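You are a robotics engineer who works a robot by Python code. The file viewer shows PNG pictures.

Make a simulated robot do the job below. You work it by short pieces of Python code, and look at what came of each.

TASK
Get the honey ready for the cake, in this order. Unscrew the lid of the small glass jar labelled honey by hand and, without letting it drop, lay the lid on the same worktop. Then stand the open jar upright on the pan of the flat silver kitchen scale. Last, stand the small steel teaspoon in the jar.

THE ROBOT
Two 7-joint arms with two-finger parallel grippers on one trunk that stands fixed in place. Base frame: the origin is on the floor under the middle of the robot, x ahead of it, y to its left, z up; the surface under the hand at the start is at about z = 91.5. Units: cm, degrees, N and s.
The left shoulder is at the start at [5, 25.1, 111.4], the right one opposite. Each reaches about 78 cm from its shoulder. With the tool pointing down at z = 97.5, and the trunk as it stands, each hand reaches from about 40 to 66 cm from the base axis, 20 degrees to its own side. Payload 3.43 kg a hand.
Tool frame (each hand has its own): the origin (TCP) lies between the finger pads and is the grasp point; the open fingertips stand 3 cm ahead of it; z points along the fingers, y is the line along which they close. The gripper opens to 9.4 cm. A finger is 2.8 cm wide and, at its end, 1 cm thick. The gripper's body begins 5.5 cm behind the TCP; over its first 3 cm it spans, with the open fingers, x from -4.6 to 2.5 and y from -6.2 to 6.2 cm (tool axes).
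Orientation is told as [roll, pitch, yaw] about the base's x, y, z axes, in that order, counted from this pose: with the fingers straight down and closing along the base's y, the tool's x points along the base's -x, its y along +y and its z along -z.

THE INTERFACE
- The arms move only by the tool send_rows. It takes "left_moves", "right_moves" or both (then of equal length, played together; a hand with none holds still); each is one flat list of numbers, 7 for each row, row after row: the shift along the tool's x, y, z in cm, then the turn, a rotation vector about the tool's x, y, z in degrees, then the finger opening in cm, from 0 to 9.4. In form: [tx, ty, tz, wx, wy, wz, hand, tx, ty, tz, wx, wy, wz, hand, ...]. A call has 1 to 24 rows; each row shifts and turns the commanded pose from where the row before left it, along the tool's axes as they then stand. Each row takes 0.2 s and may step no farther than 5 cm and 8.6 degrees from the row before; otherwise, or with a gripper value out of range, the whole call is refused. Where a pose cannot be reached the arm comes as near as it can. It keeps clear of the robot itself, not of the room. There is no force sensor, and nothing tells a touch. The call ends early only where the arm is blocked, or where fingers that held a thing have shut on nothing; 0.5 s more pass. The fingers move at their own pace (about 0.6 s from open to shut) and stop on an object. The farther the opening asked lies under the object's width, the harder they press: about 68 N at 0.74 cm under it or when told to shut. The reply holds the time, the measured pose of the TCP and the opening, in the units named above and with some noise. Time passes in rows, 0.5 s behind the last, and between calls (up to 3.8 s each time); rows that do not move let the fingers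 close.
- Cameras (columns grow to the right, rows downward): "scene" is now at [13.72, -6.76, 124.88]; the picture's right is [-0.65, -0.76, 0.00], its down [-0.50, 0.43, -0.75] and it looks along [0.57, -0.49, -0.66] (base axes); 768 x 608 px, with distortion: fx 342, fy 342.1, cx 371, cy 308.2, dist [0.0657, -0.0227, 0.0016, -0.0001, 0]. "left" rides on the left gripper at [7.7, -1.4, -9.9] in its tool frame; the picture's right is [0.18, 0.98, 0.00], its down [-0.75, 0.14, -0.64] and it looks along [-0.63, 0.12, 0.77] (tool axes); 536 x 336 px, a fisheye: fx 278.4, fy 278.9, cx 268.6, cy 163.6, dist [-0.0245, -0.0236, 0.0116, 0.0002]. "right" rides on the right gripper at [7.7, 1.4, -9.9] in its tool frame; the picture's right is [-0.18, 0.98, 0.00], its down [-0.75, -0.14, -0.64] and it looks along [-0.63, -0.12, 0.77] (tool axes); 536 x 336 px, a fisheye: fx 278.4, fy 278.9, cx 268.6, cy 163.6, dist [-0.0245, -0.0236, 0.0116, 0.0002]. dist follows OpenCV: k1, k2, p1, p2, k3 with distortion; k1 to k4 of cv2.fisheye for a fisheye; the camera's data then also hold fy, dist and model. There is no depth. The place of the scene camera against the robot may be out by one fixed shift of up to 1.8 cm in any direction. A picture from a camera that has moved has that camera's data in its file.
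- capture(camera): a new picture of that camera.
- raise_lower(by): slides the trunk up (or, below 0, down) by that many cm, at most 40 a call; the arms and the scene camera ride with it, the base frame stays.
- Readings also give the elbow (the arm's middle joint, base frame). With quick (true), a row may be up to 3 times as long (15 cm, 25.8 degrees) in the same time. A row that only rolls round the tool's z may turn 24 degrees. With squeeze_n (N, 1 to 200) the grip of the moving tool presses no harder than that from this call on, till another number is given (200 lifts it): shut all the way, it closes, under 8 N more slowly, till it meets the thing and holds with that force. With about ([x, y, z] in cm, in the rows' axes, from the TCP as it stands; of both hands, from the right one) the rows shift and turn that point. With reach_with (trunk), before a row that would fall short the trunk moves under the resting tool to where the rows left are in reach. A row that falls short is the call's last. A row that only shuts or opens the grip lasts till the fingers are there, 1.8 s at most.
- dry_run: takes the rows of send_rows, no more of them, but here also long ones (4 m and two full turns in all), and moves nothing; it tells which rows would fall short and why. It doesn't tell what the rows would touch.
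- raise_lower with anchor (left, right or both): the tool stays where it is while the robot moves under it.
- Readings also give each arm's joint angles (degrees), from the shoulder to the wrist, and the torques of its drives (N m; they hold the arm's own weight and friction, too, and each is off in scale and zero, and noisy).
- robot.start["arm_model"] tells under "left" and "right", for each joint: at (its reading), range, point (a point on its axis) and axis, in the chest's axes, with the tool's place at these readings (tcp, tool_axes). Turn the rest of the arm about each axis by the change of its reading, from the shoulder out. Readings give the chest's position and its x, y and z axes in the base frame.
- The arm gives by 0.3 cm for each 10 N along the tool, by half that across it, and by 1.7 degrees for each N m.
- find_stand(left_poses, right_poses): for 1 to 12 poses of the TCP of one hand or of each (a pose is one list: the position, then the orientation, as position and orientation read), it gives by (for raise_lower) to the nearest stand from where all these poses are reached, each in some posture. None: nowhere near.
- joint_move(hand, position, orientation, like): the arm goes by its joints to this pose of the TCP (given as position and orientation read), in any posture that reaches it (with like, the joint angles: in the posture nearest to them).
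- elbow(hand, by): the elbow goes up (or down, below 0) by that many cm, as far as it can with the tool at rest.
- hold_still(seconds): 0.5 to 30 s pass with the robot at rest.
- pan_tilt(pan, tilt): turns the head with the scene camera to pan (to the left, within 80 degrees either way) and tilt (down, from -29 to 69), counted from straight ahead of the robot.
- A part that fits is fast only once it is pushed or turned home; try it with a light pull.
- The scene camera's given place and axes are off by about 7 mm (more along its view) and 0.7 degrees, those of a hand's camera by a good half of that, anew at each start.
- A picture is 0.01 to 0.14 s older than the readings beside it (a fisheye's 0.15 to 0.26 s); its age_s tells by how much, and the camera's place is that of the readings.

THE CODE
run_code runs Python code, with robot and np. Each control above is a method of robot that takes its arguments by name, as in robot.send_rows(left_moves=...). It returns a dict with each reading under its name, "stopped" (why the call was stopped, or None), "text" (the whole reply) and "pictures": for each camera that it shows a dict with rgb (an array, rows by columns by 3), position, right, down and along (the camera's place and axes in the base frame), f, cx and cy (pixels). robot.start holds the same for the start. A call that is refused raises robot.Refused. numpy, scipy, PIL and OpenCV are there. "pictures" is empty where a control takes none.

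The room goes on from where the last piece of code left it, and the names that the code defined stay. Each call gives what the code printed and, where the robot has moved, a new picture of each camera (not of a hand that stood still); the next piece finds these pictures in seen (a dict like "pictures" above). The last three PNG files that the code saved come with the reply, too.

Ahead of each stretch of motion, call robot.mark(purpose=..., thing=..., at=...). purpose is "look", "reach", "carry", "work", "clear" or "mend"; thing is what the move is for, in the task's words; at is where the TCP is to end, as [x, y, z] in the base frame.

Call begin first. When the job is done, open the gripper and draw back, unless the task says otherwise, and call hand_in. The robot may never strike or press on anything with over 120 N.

Request:
begin()

```text
The code runs in /workdir/runs/start0.
time_s: 0.0
left_position: [33.75, -5.23, 120.73]
left_orientation: [0.1, 0.0, 0.1]
left_grip_width: 9.41
left_joint angles: [121.9, -5.2, -71.3, 68.8, -63.5, 113.6, -95.0]
left_joint torques: [9.57, 2.46, 3.55, -1.36, -0.01, -0.03, 0.12]
left_elbow: [29.55, 20.46, 127.59]
right_position: [36.4, -44.28, 129.23]
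right_orientation: [0.0, 0.1, 0.1]
right_grip_width: 9.39
right_joint angles: [-9.9, 142.1, 23.0, 62.7, 136.4, -115.2, -0.5]
right_joint torques: [6.74, 6.84, 2.74, -3.2, 0.08, -0.06, 0.02]
right_elbow: [11.08, -42.75, 134.54]
trunk travel left (down, up): [-32.9, 10.3]
chest position: [-0.03, -0.01, 111.36]
chest axes: [[1.0, 0.0002, 0.0], [-0.0002, 1.0, 0.0], [0.0, 0.0, 1.0]]
head pan, tilt: [-40.6, 41.2]
at 0 s; pictures: scene, right, left
```

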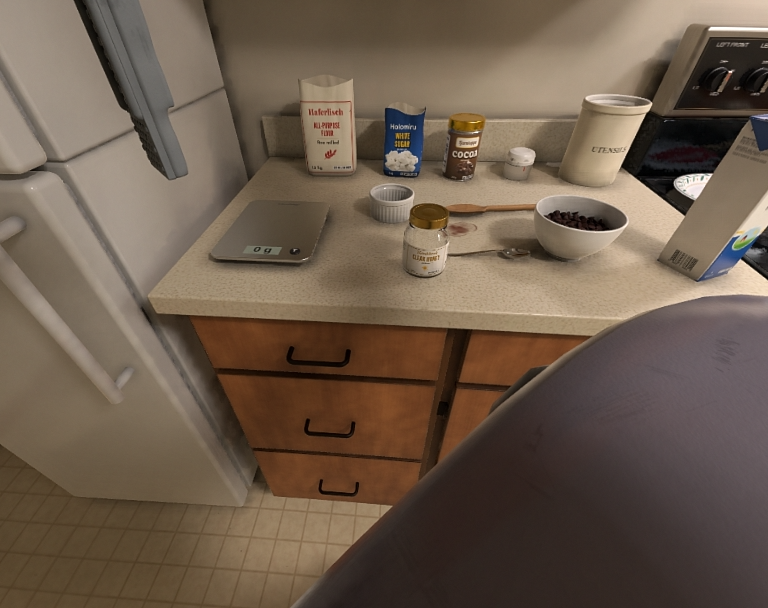

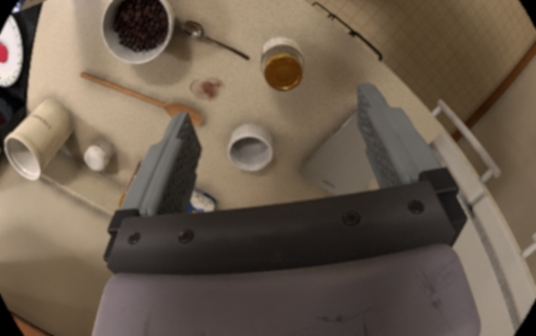

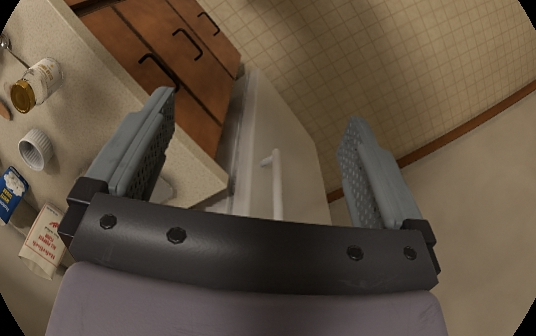

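```python
import numpy as np, cv2, json
from PIL import Image
s=robot.start
print(s.keys())
for k,p in s['pictures'].items():
    print(k,{a:b for a,b in p.items() if a!='rgb'})
print(s['arm_model'])
print(s['text'])
im=Image.fromarray(s['pictures']['scene']['rgb'])
im.crop((330,160,650,320)).resize((1600,800),Image.LANCZOS).save('a.png')
im.crop((130,150,450,350)).resize((1600,1000),Image.LANCZOS).save('b.png')
Image.fromarray(s['pictures']['right']['rgb']).resize((1608,1008),Image.LANCZOS).save('c.png')
```

```text
dict_keys(['stopped', 'text', 'time_s', 'left_position', 'left_orientation', 'left_grip_width', 'left_joint angles', 'left_joint torques', 'left_elbow', 'right_position', 'right_orientation', 'right_grip_width', 'right_joint angles', 'right_joint torques', 'right_elbow', 'trunk travel left (down, up)', 'chest position', 'chest axes', 'head pan, tilt', 'pictures', 'arm_model'])
scene {'position': array([ 13.72,  -6.76, 124.88]), 'right': array([-0.6505, -0.7595,  0.    ]), 'down': array([-0.5006,  0.4287, -0.752 ]), 'along': array([ 0.5712, -0.4892, -0.6591]), 'f': 342.0, 'cx': 371.0, 'cy': 308.2, 'fy': 342.1, 'dist': array([ 0.0657, -0.0227,  0.0016, -0.0001,  0.    ]), 'model': 'radial', 'age_s': 0.093}
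right {'position': array([ 28.84, -42.85, 139.31]), 'right': array([1.842e-01, 9.829e-01, 1.000e-04]), 'down': array([ 0.7538, -0.1413,  0.6417]), 'along': array([ 0.6307, -0.1181, -0.7669]), 'f': 278.4, 'cx': 268.6, 'cy': 163.6, 'fy': 278.9, 'dist': array([-0.0245, -0.0236,  0.0116,  0.0002]), 'model': 'fisheye', 'age_s': 0.163}
left {'position': array([ 25.94,  -6.63, 130.87]), 'right': array([-1.851e-01,  9.827e-01,  2.000e-04]), 'down': array([0.7537, 0.1419, 0.6417]), 'along': array([ 0.6306,  0.1189, -0.767 ]), 'f': 278.4, 'cx': 268.6, 'cy': 163.6, 'fy': 278.9, 'dist': array([-0.0245, -0.0236,  0.0116,  0.0002]), 'model': 'fisheye', 'age_s': 0.235}
{'left': {'at': [121.85, -5.2, -71.33, 68.85, -63.54, 113.62, -94.95], 'range': [[-66.0, 170.0], [-23.0, 147.0], [-147.0, 147.0], [2.0, 144.0], [-164.0, 164.0], [-115.0, 115.0], [-172.0, 172.0]], 'point': [[5.0, 18.67, 0.0], [5.0, 25.11, 0.0], [12.55, 24.3, 4.69], [29.69, 20.53, 16.09], [32.18, 12.63, 20.61], [33.74, -5.24, 28.46], [33.74, -5.24, 22.96]], 'axis': [[0.0, -1.0, 0.0], [-0.5278, 0.0, 0.8494], [-0.8459, 0.0907, -0.5256], [0.4754, -0.3187, -0.82], [-0.0797, 0.9126, -0.4009], [0.9962, 0.0871, 0.0002], [-0.0002, 0.0002, 1.0]], 'slides': [False, False, False, False, False, False, False], 'tcp': [33.74, -5.25, 9.46], 'tool_axes': [[-1.0, -0.0007, -0.0002], [-0.0007, 1.0, -0.0002], [0.0002, -0.0002, -1.0]]}, 'right': {'at': [-9.92, 142.11, 23.01, 62.74, 136.38, -115.16, -0.47], 'range': [[-66.0, 170.0], [-23.0, 147.0], [-147.0, 147.0], [2.0, 144.0], [-164.0, 164.0], [-115.0, 115.0], [-172.0, 172.0]], 'point': [[5.0, -18.67, 0.0], [5.0, -25.11, 0.0], [6.21, -30.6, 6.94], [10.94, -42.77, 23.29], [18.66, -44.21, 28.52], [36.38, -44.35, 36.85], [36.38, -44.35, 31.35]], 'axis': [[0.0, -1.0, 0.0], [-0.985, 0.0, 0.1723],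 [0.136, -0.6142, 0.7774], [-0.2877, 0.7264, 0.6242], [0.905, -0.007, 0.4253], [-0.0078, -1.0, 0.0002], [0.0001, -0.0002, -1.0]], 'slides': [False, False, False, False, False, False, False], 'tcp': [36.38, -44.35, 17.85], 'tool_axes': [[-1.0, -0.0003, -0.0001], [-0.0003, 1.0, -0.0002], [0.0001, -0.0002, -1.0]]}}
time_s: 0.0
left_position: [33.75, -5.23, 120.73]
left_orientation: [0.1, 0.0, 0.1]
left_grip_width: 9.41
left_joint angles: [121.9, -5.2, -71.3, 68.8, -63.5, 113.6, -95.0]
left_joint torques: [9.57, 2.46, 3.55, -1.36, -0.01, -0.03, 0.12]
left_elbow: [29.55, 20.46, 127.59]
right_position: [36.4, -44.28, 129.23]
right_orientation: [0.0, 0.1, 0.1]
right_grip_width: 9.39
right_joint angles: [-9.9, 142.1, 23.0, 62.7, 136.4, -115.2, -0.5]
right_joint torques: [6.74, 6.84, 2.74, -3.2, 0.08, -0.06, 0.02]
right_elbow: [11.08, -42.75, 134.54]
trunk travel left (down, up): [-32.9, 10.3]
chest position: [-0.03, -0.01, 111.36]
chest axes: [[1.0, 0.0002, 0.0], [-0.0002, 1.0, 0.0], [0.0, 0.0, 1.0]]
head pan, tilt: [-40.6, 41.2]
at 0 s; pictures: a.png, b.png, c.png
```

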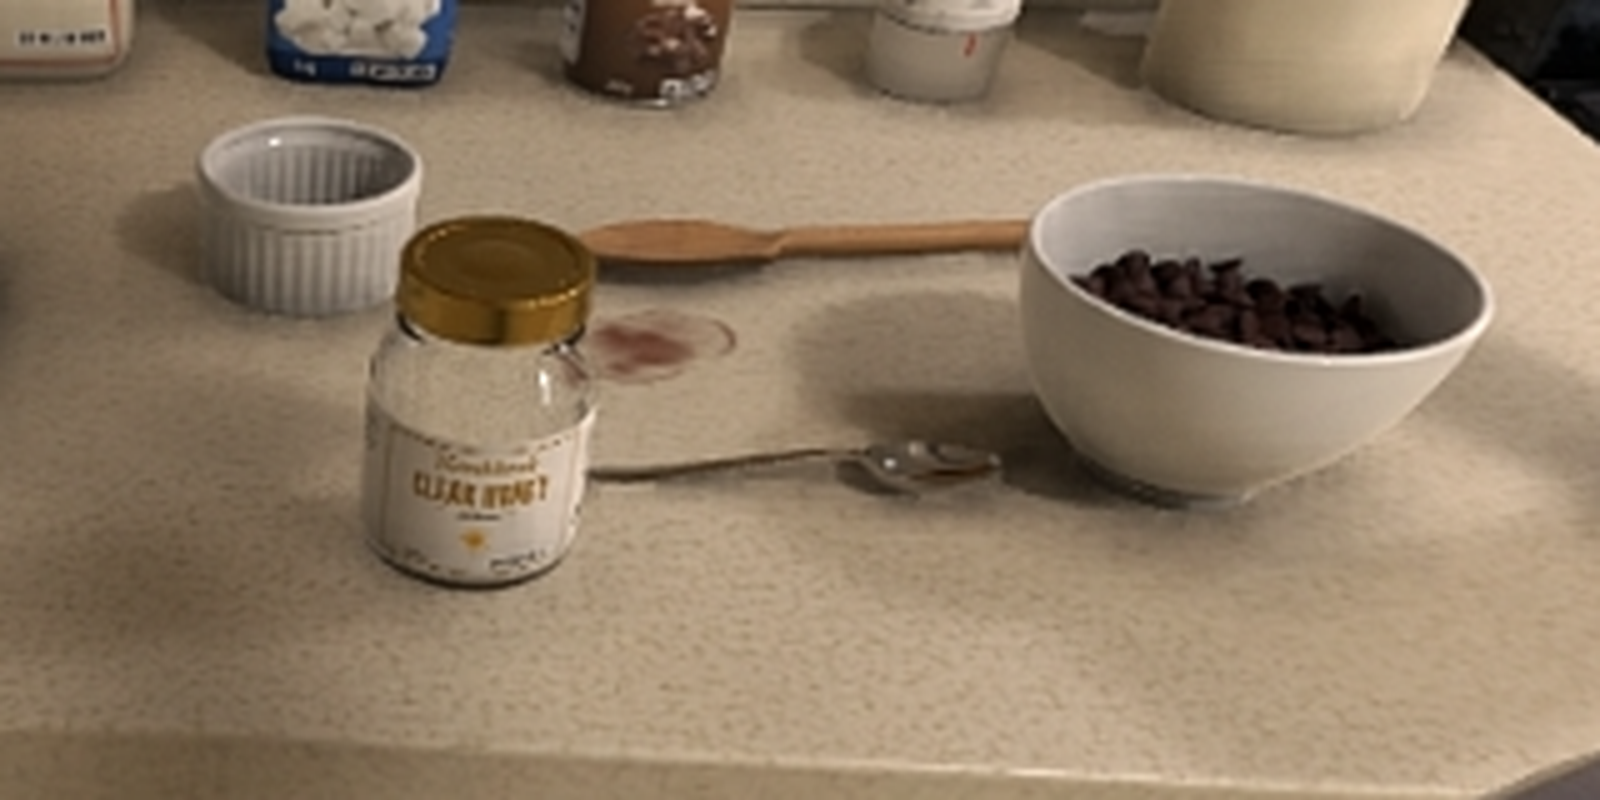

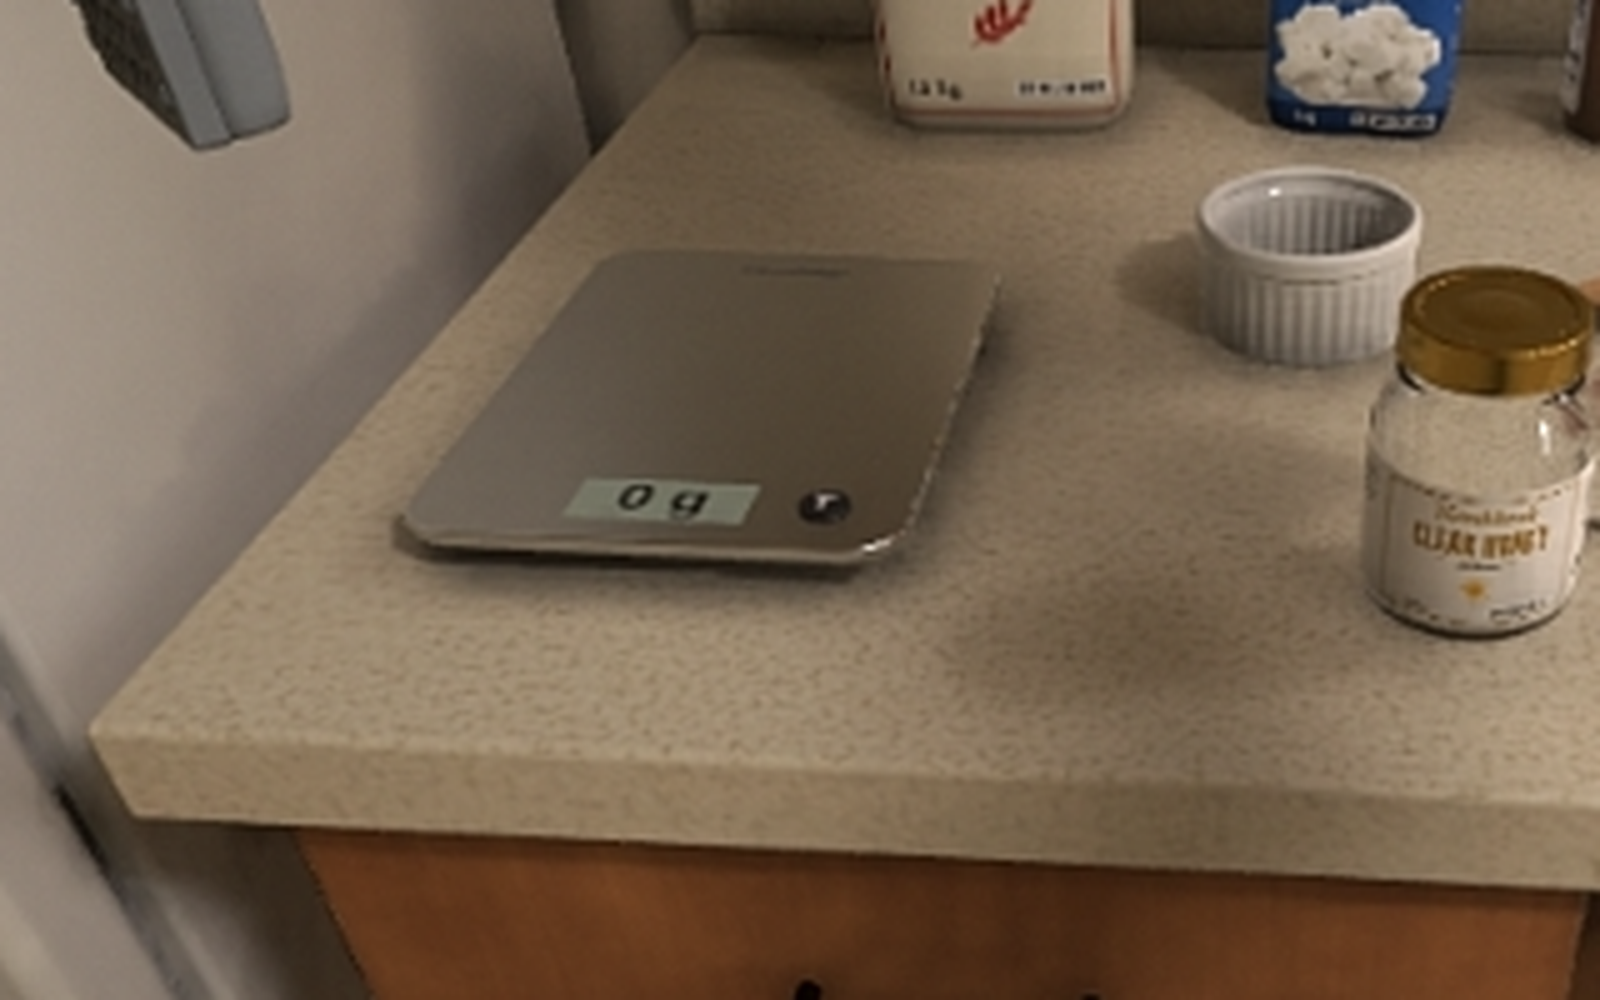

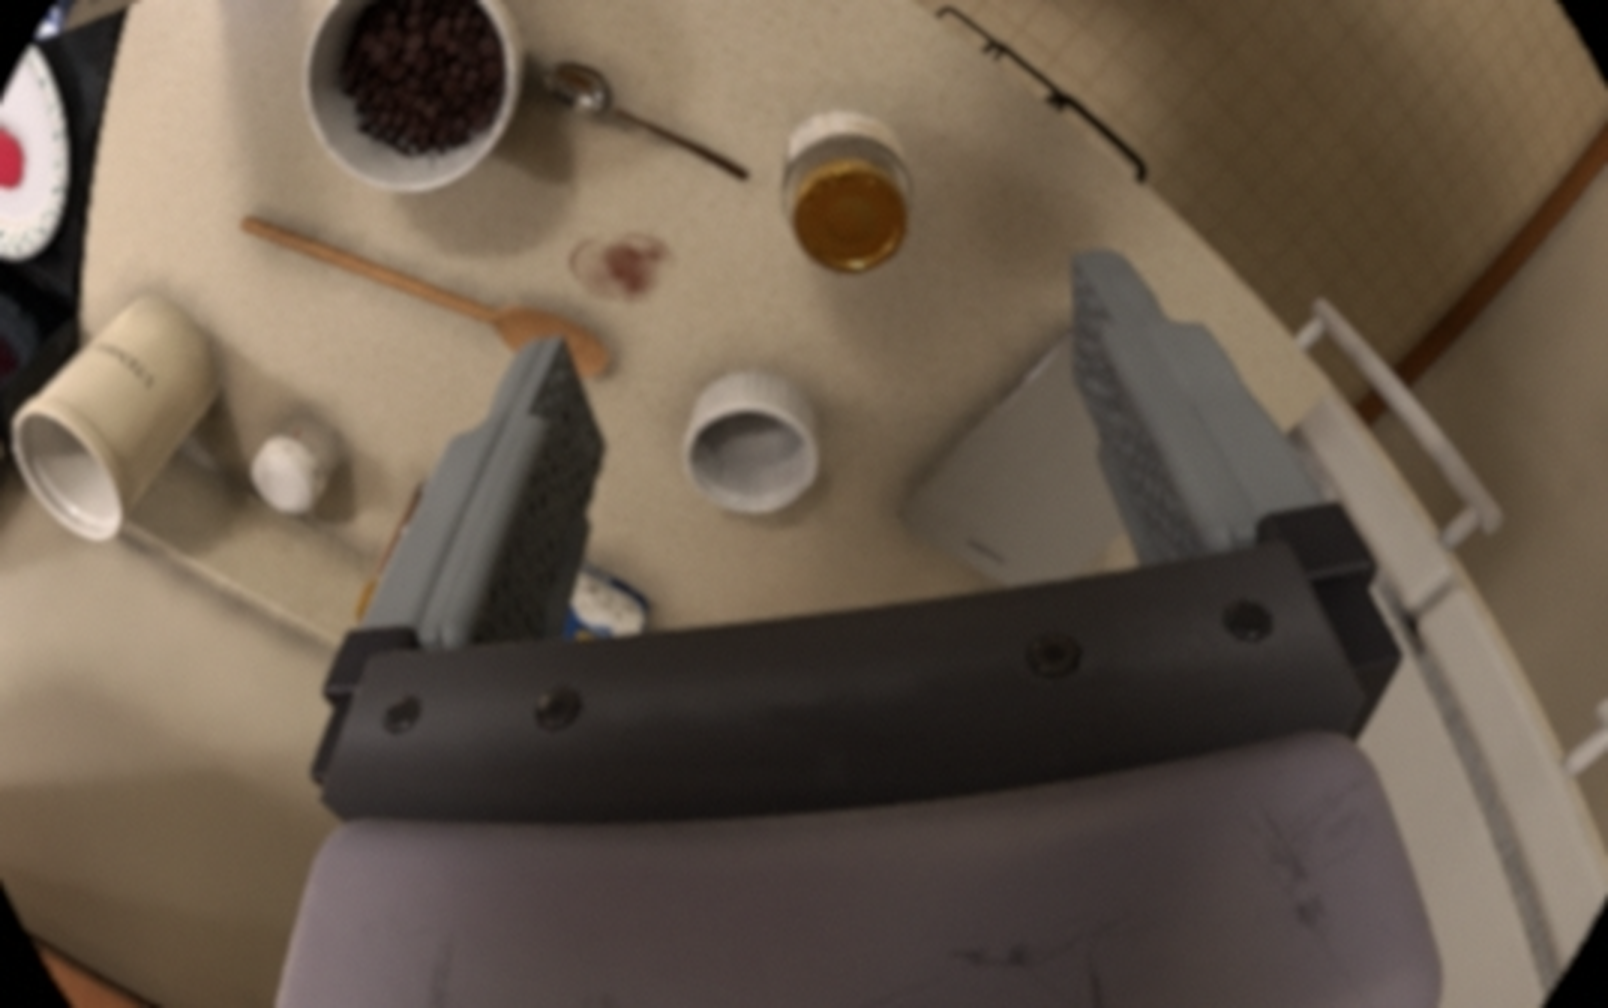

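```python
from scipy.spatial.transform import Rotation as Rot
np.set_printoptions(precision=2,suppress=True,linewidth=150)
def KD(p):
    return np.array([[p['f'],0,p['cx']],[0,p.get('fy',p['f']),p['cy']],[0,0,1.]]),np.array(p['dist'],float)
def CR(p): return np.array([p['right'],p['down'],p['along']],float).T
def ray(p,uv):
    K,D=KD(p); u=np.array(uv,float).reshape(1,1,2)
    n=(cv2.fisheye.undistortPoints(u,K,D) if p['model']=='fisheye' else cv2.undistortPoints(u,K,D)).ravel()
    d=CR(p)@np.array([n[0],n[1],1]); return np.array(p['position'],float),d/np.linalg.norm(d)
def onz(p,uv,z):
    o,d=ray(p,uv); return o+d*(z-o[2])/d[2]
def proj(p,X):
    X=np.atleast_2d(np.array(X,float)); K,D=KD(p)
    c=(X-p['position'])@CR(p)
    if p['model']=='fisheye':
        r=np.hypot(c[:,0],c[:,1]); th=np.arctan2(r,c[:,2]); td=th*(1+D[0]*th**2+D[1]*th**4+D[2]*th**6+D[3]*th**8)
        return np.stack([K[0,0]*td*c[:,0]/r+K[0,2],K[1,1]*td*c[:,1]/r+K[1,2]],1)
    return cv2.projectPoints(c.reshape(-1,1,3),np.zeros(3),np.zeros(3),K,D)[0].reshape(-1,2)
def tri(obs):
    A=np.zeros((3,3));b=np.zeros(3); rs=[ray(p,uv) for p,uv in obs]
    for o,d in rs:
        M=np.eye(3)-np.outer(d,d);A+=M;b+=M@o
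    X=np.linalg.solve(A,b)
    return X,[round(float(np.linalg.norm(np.cross(X-o,d))),2) for o,d in rs]
def crop(p,box,sc,name):
    im=Image.fromarray(p['rgb'] if isinstance(p,dict) else p).crop(box); im.resize((int(im.width*sc),int(im.height*sc)),Image.BICUBIC).save(name)
def ortho(p,xr,yr,z,res,name=None,grid=5):
    xs=np.arange(xr[1],xr[0],-res); ys=np.arange(yr[1],yr[0],-res)
    XX,YY=np.meshgrid(xs,ys,indexing='ij')
    P=np.stack([XX.ravel(),YY.ravel(),np.full(XX.size,z)],1)
    uv=proj(p,P).astype(np.float32).reshape(XX.shape+(2,))
    im=cv2.remap(p['rgb'],uv[...,0],uv[...,1],cv2.INTER_CUBIC)
    if grid:
        ov=im.copy()
        for x in np.arange(np.ceil(xr[0]/grid)*grid,xr[1],grid):
            r=int(round((xr[1]-x)/res)); cv2.line(ov,(0,r),(im.shape[1],r),(0,255,255),1); cv2.putText(ov,'%g'%x,(2,r-2),0,0.5,(255,0,0),1);cv2.putText(im,'%g'%x,(2,r-2),0,0.5,(255,0,0),1)
        for y in np.arange(np.ceil(yr[0]/grid)*grid,yr[1],grid):
            c=int(round((yr[1]-y)/res)); cv2.line(ov,(c,0),(c,im.shape[0]),(0,255,255),1); cv2.putText(ov,'%g'%y,(c+2,14),0,0.5,(255,0,0),1);cv2.putText(im,'%g'%y,(c+2,14),0,0.5,(255,0,0),1)
        im=cv2.addWeighted(ov,.35,im,.65,0)
    if name: Image.fromarray(im).save(name)
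    return im
S0,R0,L0=[s['pictures'][k] for k in ('scene','right','left')]
print('lid',tri([(S0,(429.4,212)),(R0,(283,72))]), tri([(S0,(429.4,212)),(R0,(283,72)),(L0,(20,96))]))
print('stain',tri([(S0,(459.5,229)),(R0,(208.5,88.5))]))
print('ramekin',tri([(S0,(391.5,192.5)),(R0,(250,152))]),tri([(S0,(391.5,192.5)),(R0,(250,152)),(L0,(30,154))]))
ortho(S0,(-10,80),(-100,0),91.5,0.1,'a.png')
ortho(R0,(-10,80),(-100,0),91.5,0.1,'b.png')
crop(L0,(0,0,260,300),4,'c.png')
```

```text
lid (array([ 43.27, -43.37, 102.61]), [0.21, 0.21]) (array([ 43.29, -43.34, 102.37]), [0.34, 0.18, 0.29])
stain (array([ 47.14, -57.33,  93.5 ]), [0.09, 0.09])
ramekin (array([ 59.99, -52.02,  97.74]), [0.38, 0.38]) (array([ 60.18, -52.06,  97.52]), [0.38, 0.41, 0.18])
at 0 s; pictures: a.png, b.png, c.png
```

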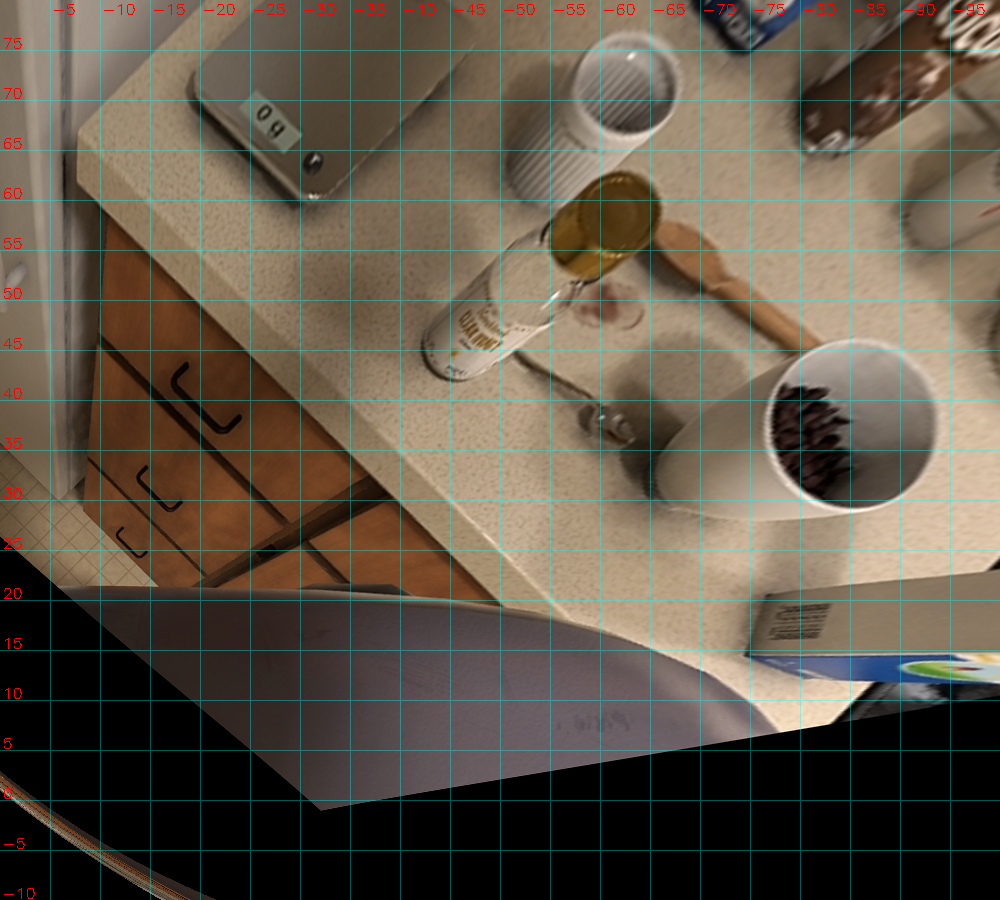

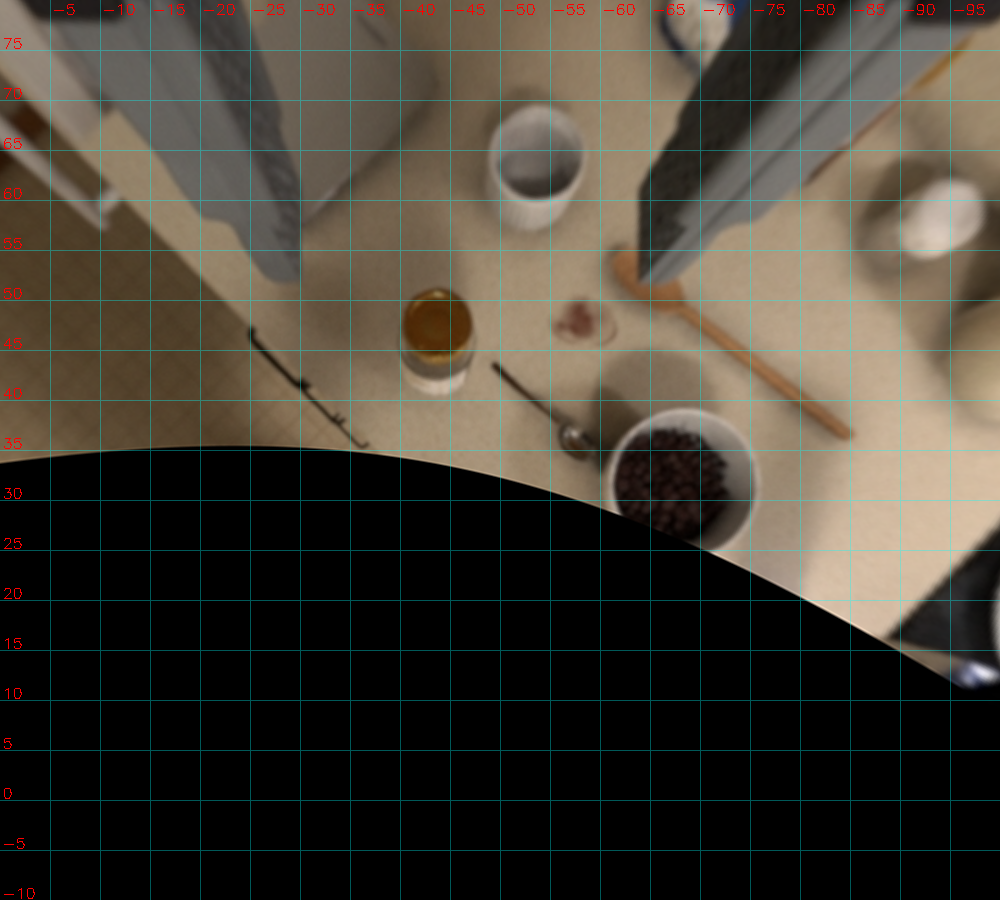

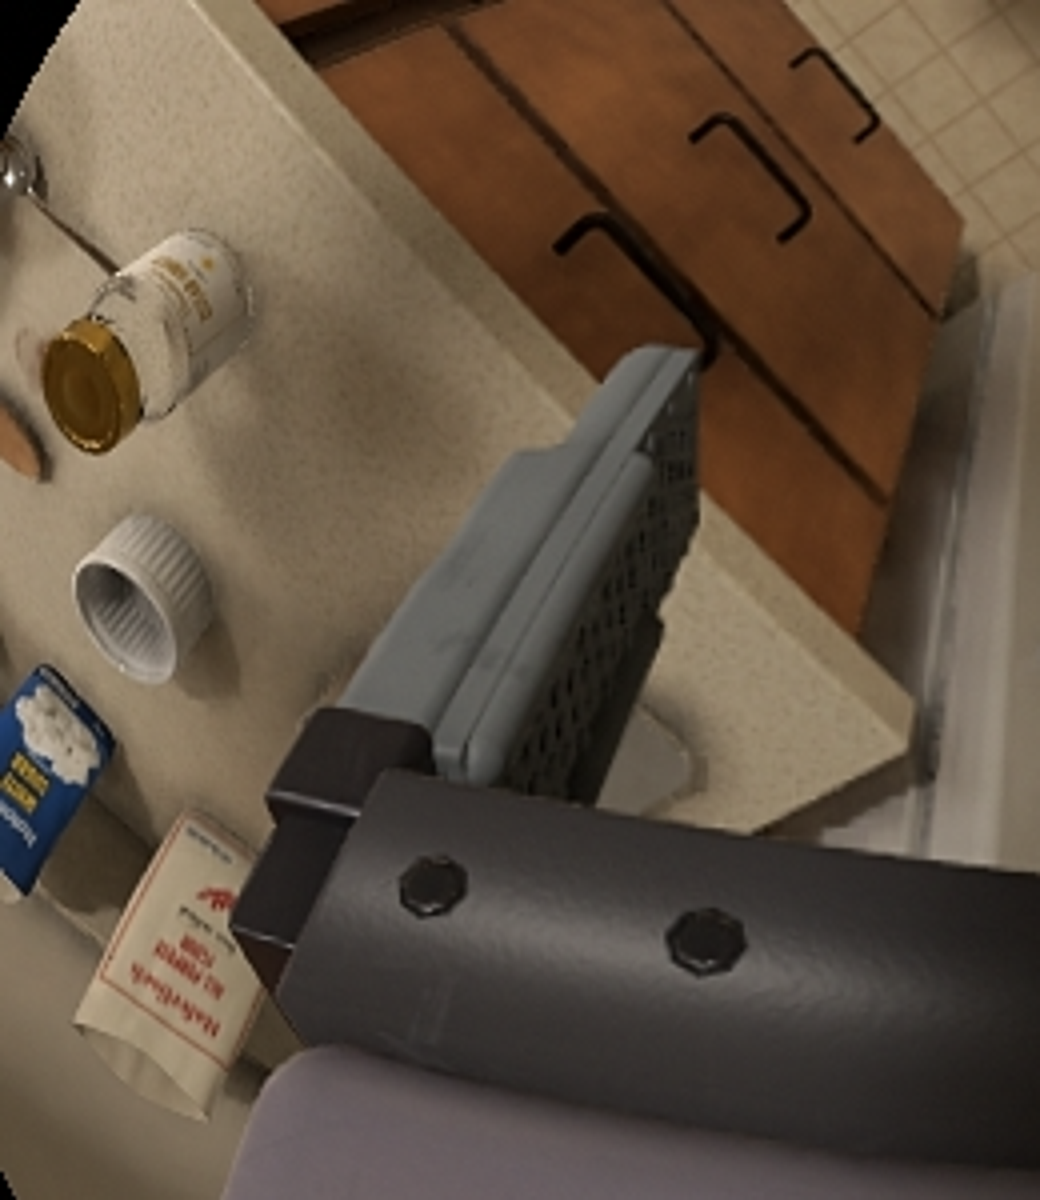

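```python
def cap(cam,n=4):
    ps=[robot.capture(camera=cam)['pictures'][cam] for i in range(n)]
    p=dict(ps[0]); p['rgb']=np.mean([q['rgb'].astype(float) for q in ps],0).round().astype(np.uint8)
    for k in ('position','right','down','along'): p[k]=np.mean([q[k] for q in ps],0)
    return p
S1,R1,L1=cap('scene'),cap('right'),cap('left')
for p in (S1,R1,L1): print(p['position'],p['along'])
ortho(S1,(25,85),(-75,-5),91.5,0.06,'a.png')
ortho(R1,(25,85),(-75,-5),91.5,0.06,'b.png')
ortho(L1,(25,85),(-75,-5),91.5,0.06,'c.png')
```

```text
[ 13.72  -6.76 124.88] [ 0.57 -0.49 -0.66]
[ 28.84 -42.85 139.31] [ 0.63 -0.12 -0.77]
[ 25.94  -6.63 130.87] [ 0.63  0.12 -0.77]
at 0 s; pictures: a.png, b.png, c.png
```

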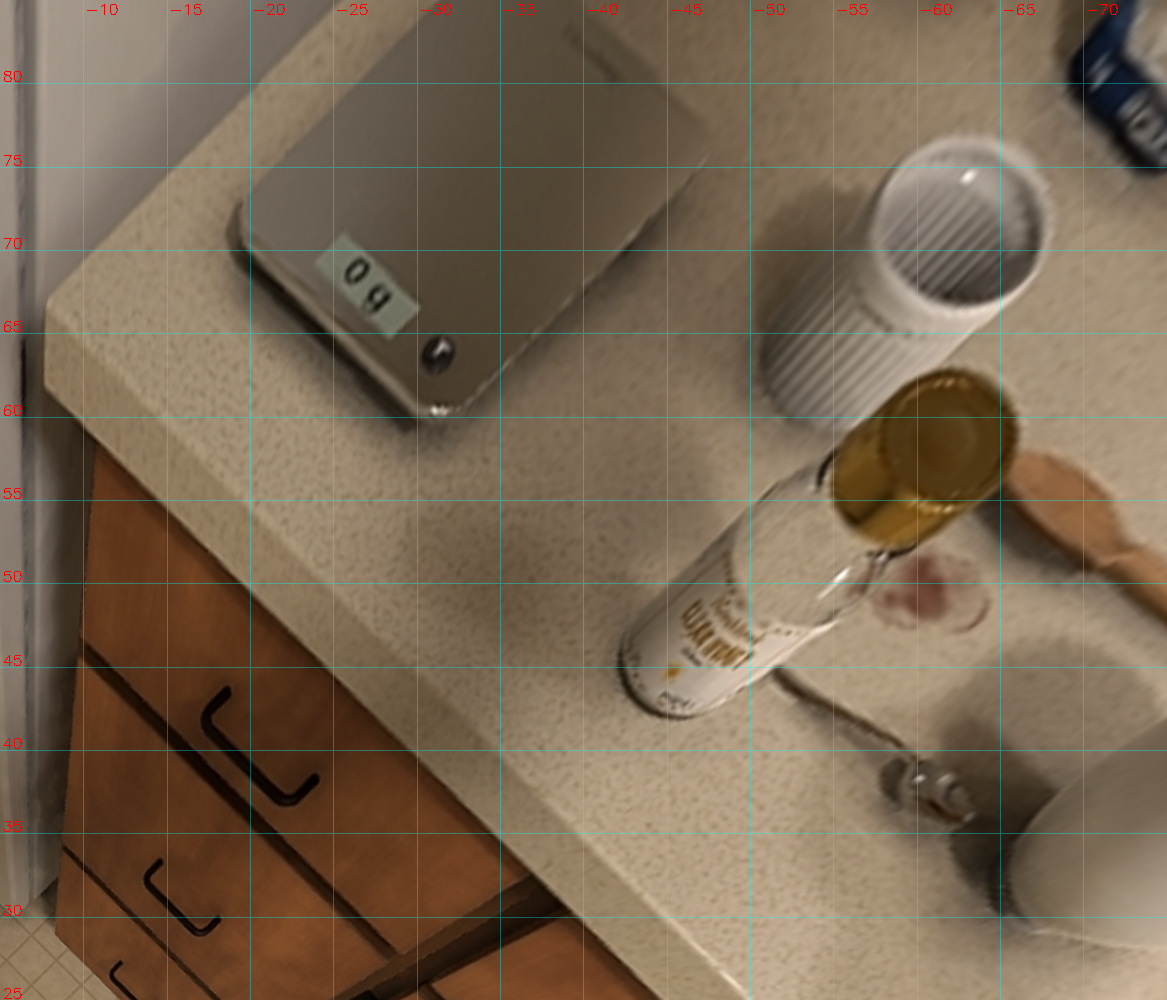

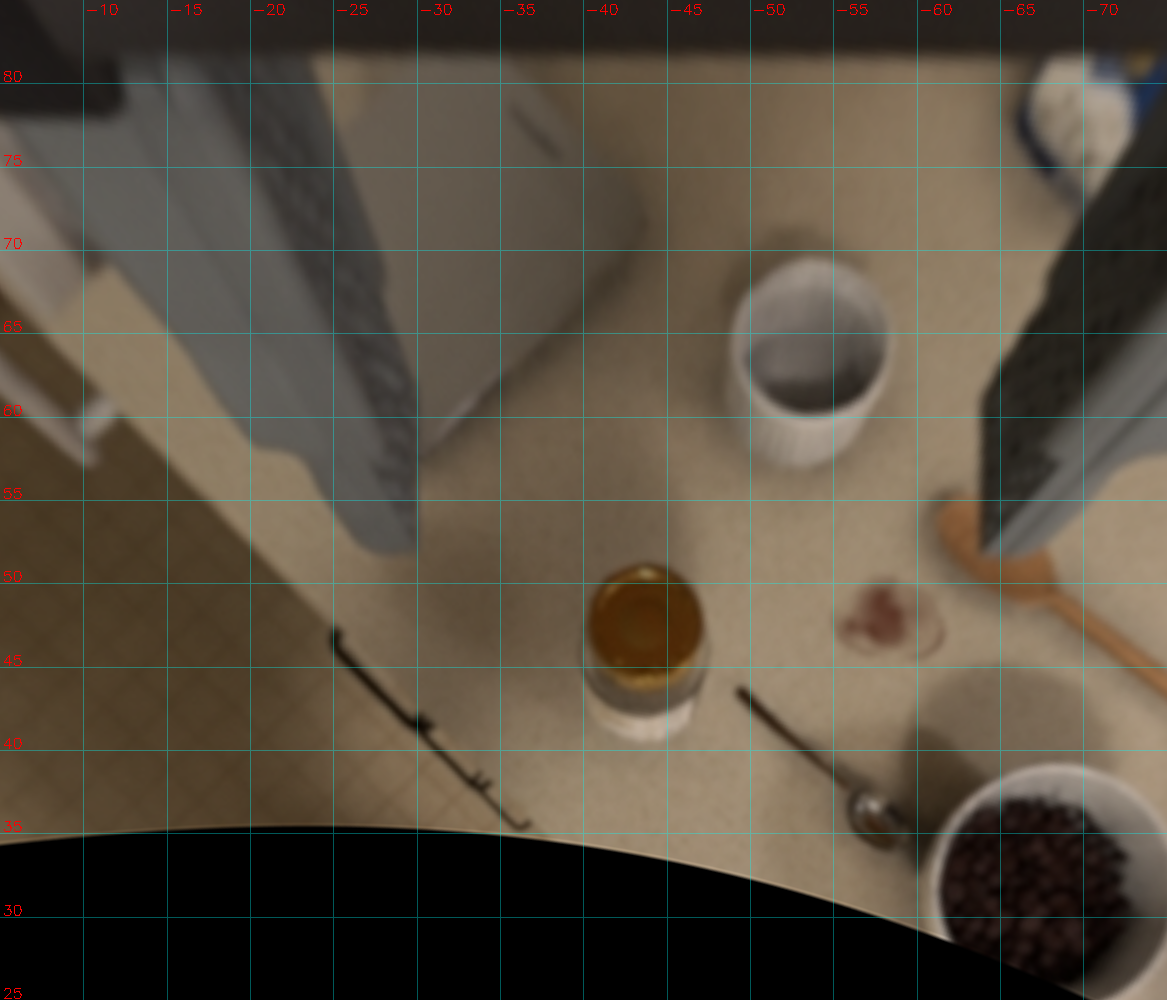

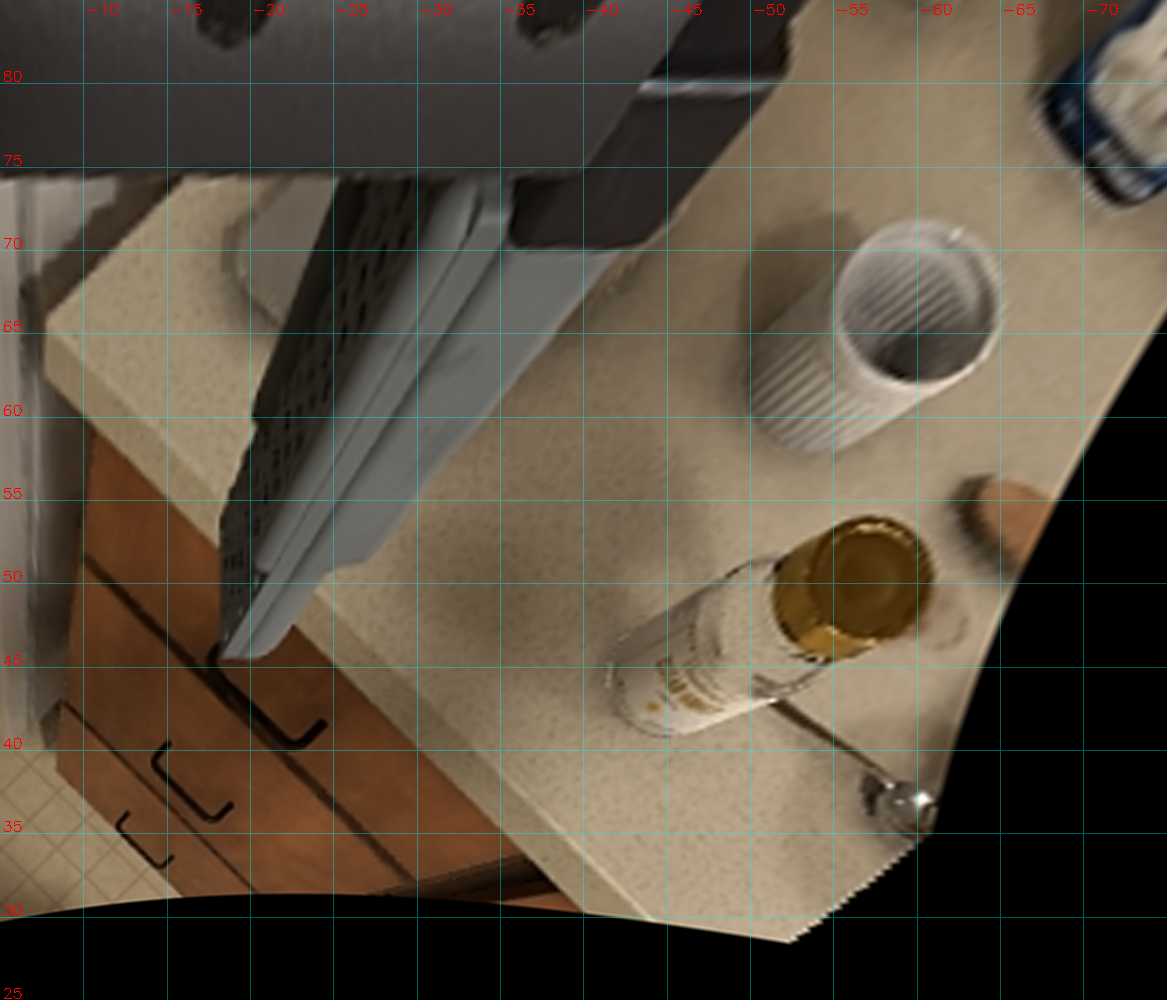

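```python
from scipy.optimize import least_squares
AM=s['arm_model']; RD=np.diag([-1.,1,-1])
def o2R(o): return Rot.from_euler('xyz',o,degrees=True).as_matrix()@RD
def R2o(R): return Rot.from_matrix(R@RD.T).as_euler('xyz',degrees=True)
def Rz(a): return Rot.from_euler('z',a,degrees=True).as_matrix()
def fk(h,q,cz=111.36):
    m=AM[h]; R=np.eye(3); t=np.zeros(3); pts=[]
    for i in range(7):
        a=np.array(m['axis'][i]);a=a/np.linalg.norm(a);p=np.array(m['point'][i])
        pts.append(R@p+t+[0,0,cz])
        Ri=Rot.from_rotvec(a*np.radians(q[i]-m['at'][i])).as_matrix()
        t=R@(p-Ri@p)+t; R=R@Ri
    return R@np.array(m['tcp'])+t+[0,0,cz], R@np.array(m['tool_axes']).T, np.array(pts)
def ik(h,P,R,q0,cz=111.36,w=0.002,mg=1):
    rg=np.array(AM[h]['range']); lo,hi=rg[:,0]+mg,rg[:,1]-mg
    def f(q):
        p,r,_=fk(h,q,cz)
        return np.r_[p-P,Rot.from_matrix(r@R.T).as_rotvec()*20,w*(q-q0)]
    r=least_squares(f,np.clip(q0,lo+.01,hi-.01),bounds=(lo,hi))
    return r.x,np.linalg.norm(r.fun[:3]),np.degrees(np.linalg.norm(r.fun[3:6])/20)
def Rside(az,dn,camup=True):
    z=np.array([np.cos(np.radians(az))*np.cos(np.radians(dn)),np.sin(np.radians(az))*np.cos(np.radians(dn)),-np.sin(np.radians(dn))])
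    y=np.array([-np.sin(np.radians(az)),np.cos(np.radians(az)),0])
    if camup: y=-y
    return np.array([np.cross(y,z),y,z]).T
print(Rside(-60,10))
qL=np.array(s['left_joint angles']);qR=np.array(s['right_joint angles'])
for P in [(43.5,-43.5,96.5),(48,-35,96.5),(50,-32,96.5),(52,-30,96.5),(54,-27,96.5),(68,-29,99)]:
  for az in (-50,-60,-70,-80):
    R=Rside(az,10)
    print(P,az,robot.find_stand(left_poses=[list(P)+list(R2o(R))])['text'][:150].replace('\n',' | '))
```

```text
[[ 0.09 -0.87  0.49]
 [-0.15 -0.5  -0.85]
 [ 0.98 -0.   -0.17]]
(43.5, -43.5, 96.5) -50 by: None
(43.5, -43.5, 96.5) -60 by: None
(43.5, -43.5, 96.5) -70 by: None
(43.5, -43.5, 96.5) -80 by: None
(48, -35, 96.5) -50 by: None
(48, -35, 96.5) -60 by: None
(48, -35, 96.5) -70 by: None
(48, -35, 96.5) -80 by: None
(50, -32, 96.5) -50 by: None
(50, -32, 96.5) -60 by: None
(50, -32, 96.5) -70 by: None
(50, -32, 96.5) -80 by: None
(52, -30, 96.5) -50 by: None
(52, -30, 96.5) -60 by: None
(52, -30, 96.5) -70 by: None
(52, -30, 96.5) -80 by: None
(54, -27, 96.5) -50 by: -10.0
(54, -27, 96.5) -60 by: -10.0
(54, -27, 96.5) -70 by: -10.0
(54, -27, 96.5) -80 by: None
(68, -29, 99) -50 by: None
(68, -29, 99) -60 by: None
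(68, -29, 99) -70 by: None
(68, -29, 99) -80 by: None
at 0 s; pictures: scene
```

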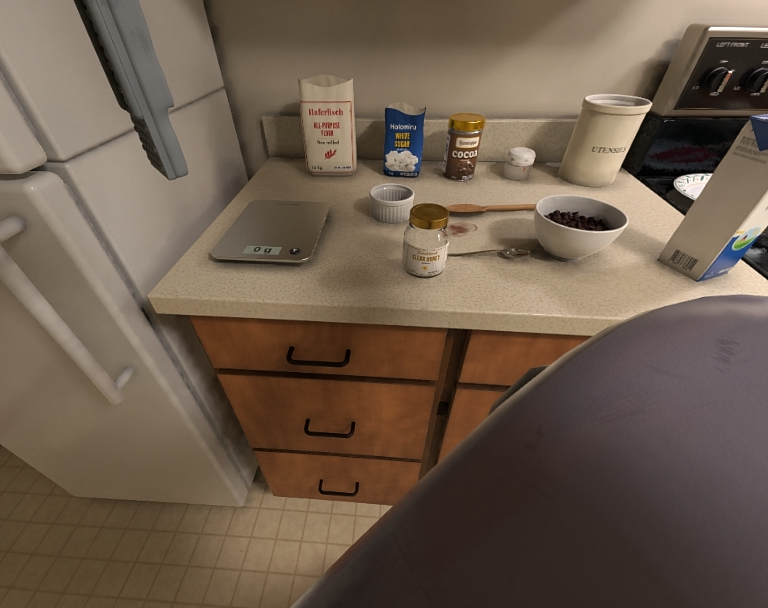

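```python
print('fridge handle low',tri([(S1,(116,400)),(L1,(276,151)),(R1,(440,101))]))
print('handle up base',tri([(S1,(20,224)),(R1,(483,179))]))
print('handle low base',tri([(S1,(130,372)),(L1,(262,163)),(R1,(433,115))]))
rng=np.random.default_rng(0)
def best(h,P,R,cz,n=6,mg=1):
    rg=np.array(AM[h]['range']);out=[]
    for i in range(n):
        q0=(qL if h=='left' else qR) if i==0 else rng.uniform(rg[:,0],rg[:,1])
        q,e,a=ik(h,np.array(P),R,q0,cz,w=0.0005,mg=mg); out.append((round(e+a*.3,1),i,q))
    out.sort(key=lambda t:t[:2]); return out
for cz in (111.4,105,100):
  for P in [(48,-32,96.5),(52,-28,96.5),(54,-25,96.5),(56,-22.5,96.5),(45,-20,100),(45,-15,100)]:
    for az in (-55,-70):
      b=best('left',P,Rside(az,10),cz,3)[0]
      print(cz,P,az,b[0],b[1],b[2].round(),fk('left',b[2],cz)[2][3])
```

```text
fridge handle low (array([69.55,  3.57, 72.15]), [0.35, 0.04, 0.39])
handle up base (array([ 72.22,   0.04, 103.58]), [0.18, 0.18])
handle low base (array([73.12,  0.3 , 73.72]), [0.17, 0.17, 0.13])
111.4 (48, -32, 96.5) -55 1.0 1 [  70.  -22.  -90.   57.   -4.  -25. -103.] [ 30.26  12.11 102.33]
111.4 (48, -32, 96.5) -70 0.1 0 [  72.  -22.  -89.   48. -122.    5.   15.] [ 30.54  12.11 103.13]
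111.4 (52, -28, 96.5) -55 0.2 0 [  54.  -22.  -60.   56. -163.   22.   20.] [27.29 12.36 96.23]
111.4 (52, -28, 96.5) -70 0.0 0 [ 75. -17. -91.  48. -43.   5. -61.] [ 31.92  14.67 103.95]
111.4 (54, -25, 96.5) -55 0.0 0 [  47.  -22.  -47.   59. -154.   25.   -3.] [25.81 12.6  94.08]
111.4 (54, -25, 96.5) -70 0.0 0 [ 73. -12. -86.  50. -50.   9. -59.] [ 32.41  16.93 102.97]
111.4 (56, -22.5, 96.5) -55 0.0 0 [  45.  -22.  -39.   59. -147.   28.  -18.] [25.4  12.8  93.47]
111.4 (56, -22.5, 96.5) -70 0.0 0 [ 70. -10. -78.  49. -57.  15. -60.] [ 32.33  18.14 101.7 ]
111.4 (45, -20, 100) -55 0.0 1 [ 25. -22. -41.  95.  13. -48. 171.] [17.63 12.74 87.38]
111.4 (45, -20, 100) -70 0.0 0 [  33.  -15.  -40.   90. -139.   49.  -23.] [21.86 15.93 88.58]
111.4 (45, -15, 100) -55 0.0 0 [  18.  -22.  -33.  104. -162.   55.  -21.] [14.87 12.94 86.02]
111.4 (45, -15, 100) -70 0.0 0 [  31.   -9.  -37.   99. -134.   53.  -24.] [21.37 19.22 87.18]
105 (48, -32, 96.5) -55 1.2 0 [  80.  -22.  -87.   60. -163.   28.   64.] [ 31.45  12.12 100.44]
105 (48, -32, 96.5) -70 0.0 0 [  72.  -22.  -74.   53. -121.   17.    4.] [30.7  12.18 97.12]
105 (52, -28, 96.5) -55 0.0 0 [  60.  -22.  -59.   60. -161.   30.   23.] [28.91 12.38 92.51]
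105 (52, -28, 96.5) -70 0.0 0 [  64.  -20.  -56.   53. -113.   27.  -23.] [30.02 13.19 93.99]
105 (54, -25, 96.5) -55 0.0 0 [  54.  -22.  -47.   63. -155.   33.    3.] [27.65 12.61 90.16]
105 (54, -25, 96.5) -70 0.0 0 [ 87. -10. -96.  55. -37.   6. -53.] [ 33.84  17.75 103.04]
105 (56, -22.5, 96.5) -55 0.0 0 [  52.  -22.  -39.   64. -150.   35.   -9.] [27.21 12.8  89.37]
105 (56, -22.5, 96.5) -70 0.0 0 [ 83.  -7. -89.  54. -48.  11. -50.] [ 34.04  19.35 101.37]
105 (45, -20, 100) -55 0.2 0 [  60.   -4.  -65.   97. -163.   48.   38.] [31.12 21.31 91.12]
105 (45, -20, 100) -70 0.0 0 [  42.  -17.  -39.   92. -140.   55.  -14.] [25.   15.42 85.11]
105 (45, -15, 100) -55 0.0 0 [  30.  -20.  -36.  106. -163.   62.   -7.] [20.37 13.99 81.99]
105 (45, -15, 100) -70 0.0 0 [  39.  -11.  -36.  101. -136.   59.  -15.] [24.7  18.49 83.61]
100 (48, -32, 96.5) -55 0.5 0 [  90.  -22.  -90.   61. -160.   29.   72.] [31.84 12.11 99.78]
100 (48, -32, 96.5) -70 0.0 0 [  78.  -22.  -73.   55. -120.   21.    8.] [31.44 12.2  95.11]
100 (52, -28, 96.5) -55 0.0 0 [  67.  -22.  -58.   62. -156.   34.   25.] [30.28 12.38 90.59]
100 (52, -28, 96.5) -70 0.0 0 [  70.  -21.  -55.   54. -115.   30.  -17.] [30.98 13.09 91.62]
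100 (54, -25, 96.5) -55 0.0 0 [  61.  -22.  -47.   64. -154.   38.    8.] [29.25 12.61 87.95]
100 (54, -25, 96.5) -70 0.0 0 [  73.  -14.  -60.   56. -104.   28.  -19.] [32.43 16.06 92.57]
100 (56, -22.5, 96.5) -55 0.0 0 [  58.  -22.  -39.   65. -150.   40.   -3.] [28.83 12.8  86.97]
100 (56, -22.5, 96.5) -70 0.0 0 [ 91.  -7. -93.  55. -44.  12. -44.] [ 34.3   19.56 100.49]
100 (45, -20, 100) -55 0.0 0 [  50.  -17.  -46.   97. -163.   60.   15.] [27.34 14.8  83.14]
100 (45, -20, 100) -70 0.0 0 [  50.  -17.  -39.   92. -139.   58.   -7.] [27.62 15.23 83.26]
100 (45, -15, 100) -55 0.0 0 [  41.  -19.  -36.  106. -162.   68.    1.] [24.21 14.12 80.01]
100 (45, -15, 100) -70 0.0 0 [  48.  -11.  -35.  100. -135.   63.   -8.] [27.5  18.19 81.69]
at 0 s; pictures: none, as the robot has not moved
```

```python
from scipy.spatial.transform import Slerp
CMD={h:[np.array(s[h+'_position'],float),o2R([0,0,0]),9.4] for h in ('left','right')}
CMD['left'][0]=np.array([33.74,-5.25,120.8]);CMD['right'][0]=np.array([36.38,-44.35,129.22])
def torows(h,poses,start=None):
    P,R,g=start or CMD[h]; out=[]
    for p,r,gg in poses:
        out+=list(R.T@(np.array(p)-P))+list(np.degrees(Rot.from_matrix(R.T@r).as_rotvec()))+[gg]; P,R=np.array(p,float),r
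    return [float(x) for x in out]
def ease(n,a=0.25):
    t=(np.arange(n)+.5)/n; v=np.minimum(1,np.minimum(t,1-t)/a) if a>0 else np.ones(n); return np.cumsum(v)/v.sum()
def bez(pts,t):
    p=[np.array(x,float) for x in pts]
    while len(p)>1: p=[a*(1-t)+b*t for a,b in zip(p[:-1],p[1:])]
    return p[0]
def seg(start,P,R=None,g=None,n=10,ctrl=(),a=.25,rspan=(0,1),gspan=(0,1)):
    P0,R0_,g0=start; R=R0_ if R is None else R; g=g0 if g is None else g
    pts=[P0]+list(ctrl)+[P]; tt=np.linspace(0,1,200); C=np.array([bez(pts,t) for t in tt]); L=np.r_[0,np.cumsum(np.linalg.norm(np.diff(C,axis=0),axis=1)+1e-9)]
    rv=Rot.from_matrix(R@R0_.T).as_rotvec(); out=[]
    for u in ease(n,a):
        t=np.interp(u*L[-1],L,tt); ur=np.clip((u-rspan[0])/(rspan[1]-rspan[0]),0,1); ug=np.clip((u-gspan[0])/(gspan[1]-gspan[0]),0,1)
        out.append([bez(pts,t),Rot.from_rotvec(rv*ur).as_matrix()@R0_,float(np.clip(g0+(g-g0)*ug,0,9.4))])
    return out
def mk(left=None,right=None):
    d={}; n=max(len(left or []),len(right or []))
    for h,ps in (('left',left),('right',right)):
        if ps: d[h+'_moves']=torows(h,ps+[ps[-1]]*(n-len(ps)))
    return d
def stats(d):
    for k,v in d.items():
        a=np.array(v).reshape(-1,7); print(k,len(a),'max step',np.linalg.norm(a[:,:3],axis=1).max().round(2),'max turn',np.linalg.norm(a[:,3:6],axis=1).max().round(2))
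def dry(left=None,right=None):
    d=mk(left,right); stats(d); r=robot.dry_run(**d); print(r['text']); return r
LOG=[]
def go(left=None,right=None,**kw):
    d=mk(left,right); r=robot.send_rows(**d,**kw); LOG.append(r)
    for h,ps in (('left',left),('right',right)):
        if ps: CMD[h]=[np.array(ps[-1][0],float),ps[-1][1],ps[-1][2]]
    print('STOPPED:',r['stopped']); print(r['text'])
    for h in CMD: print(h,'cmd',CMD[h][0],'err',np.array(r[h+'_position'])-CMD[h][0],np.degrees(Rot.from_matrix(o2R(r[h+'_orientation'])@CMD[h][1].T).as_rotvec()))
    return r
for P in [(51,-29,96.5),(53,-27,96.5),(54.5,-25,96.5),(56,-23.5,96.5),(58,-21.5,96.5)]:
  for az in (-62,):
    print(P,az); dry(left=seg(CMD['left'],P,Rside(az,12),n=22))
dry(right=seg(CMD['right'],(43.4,-43.5,110),o2R([0,0,-160]),n=23,a=.15))
```

```text
(51, -29, 96.5) -62
left_moves 22 max step 2.3 max turn 8.03
left hand would fall short: row 21 (row 21: the arm would meet the robot's body; short by 0.6 cm and 2.0 degrees; the last pose is in reach with the trunk moved by -5.0 cm; with reach_with the robot looks for a place from which the rows are in reach)
(53, -27, 96.5) -62
left_moves 22 max step 2.29 max turn 8.03
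every row is in reach
(54.5, -25, 96.5) -62
left_moves 22 max step 2.27 max turn 8.03
every row is in reach
(56, -23.5, 96.5) -62
left_moves 22 max step 2.28 max turn 8.03
every row is in reach
(58, -21.5, 96.5) -62
left_moves 22 max step 2.3 max turn 8.03
every row is in reach
right_moves 23 max step 1.04 max turn 8.16
every row is in reach
at 0 s; pictures: scene
```

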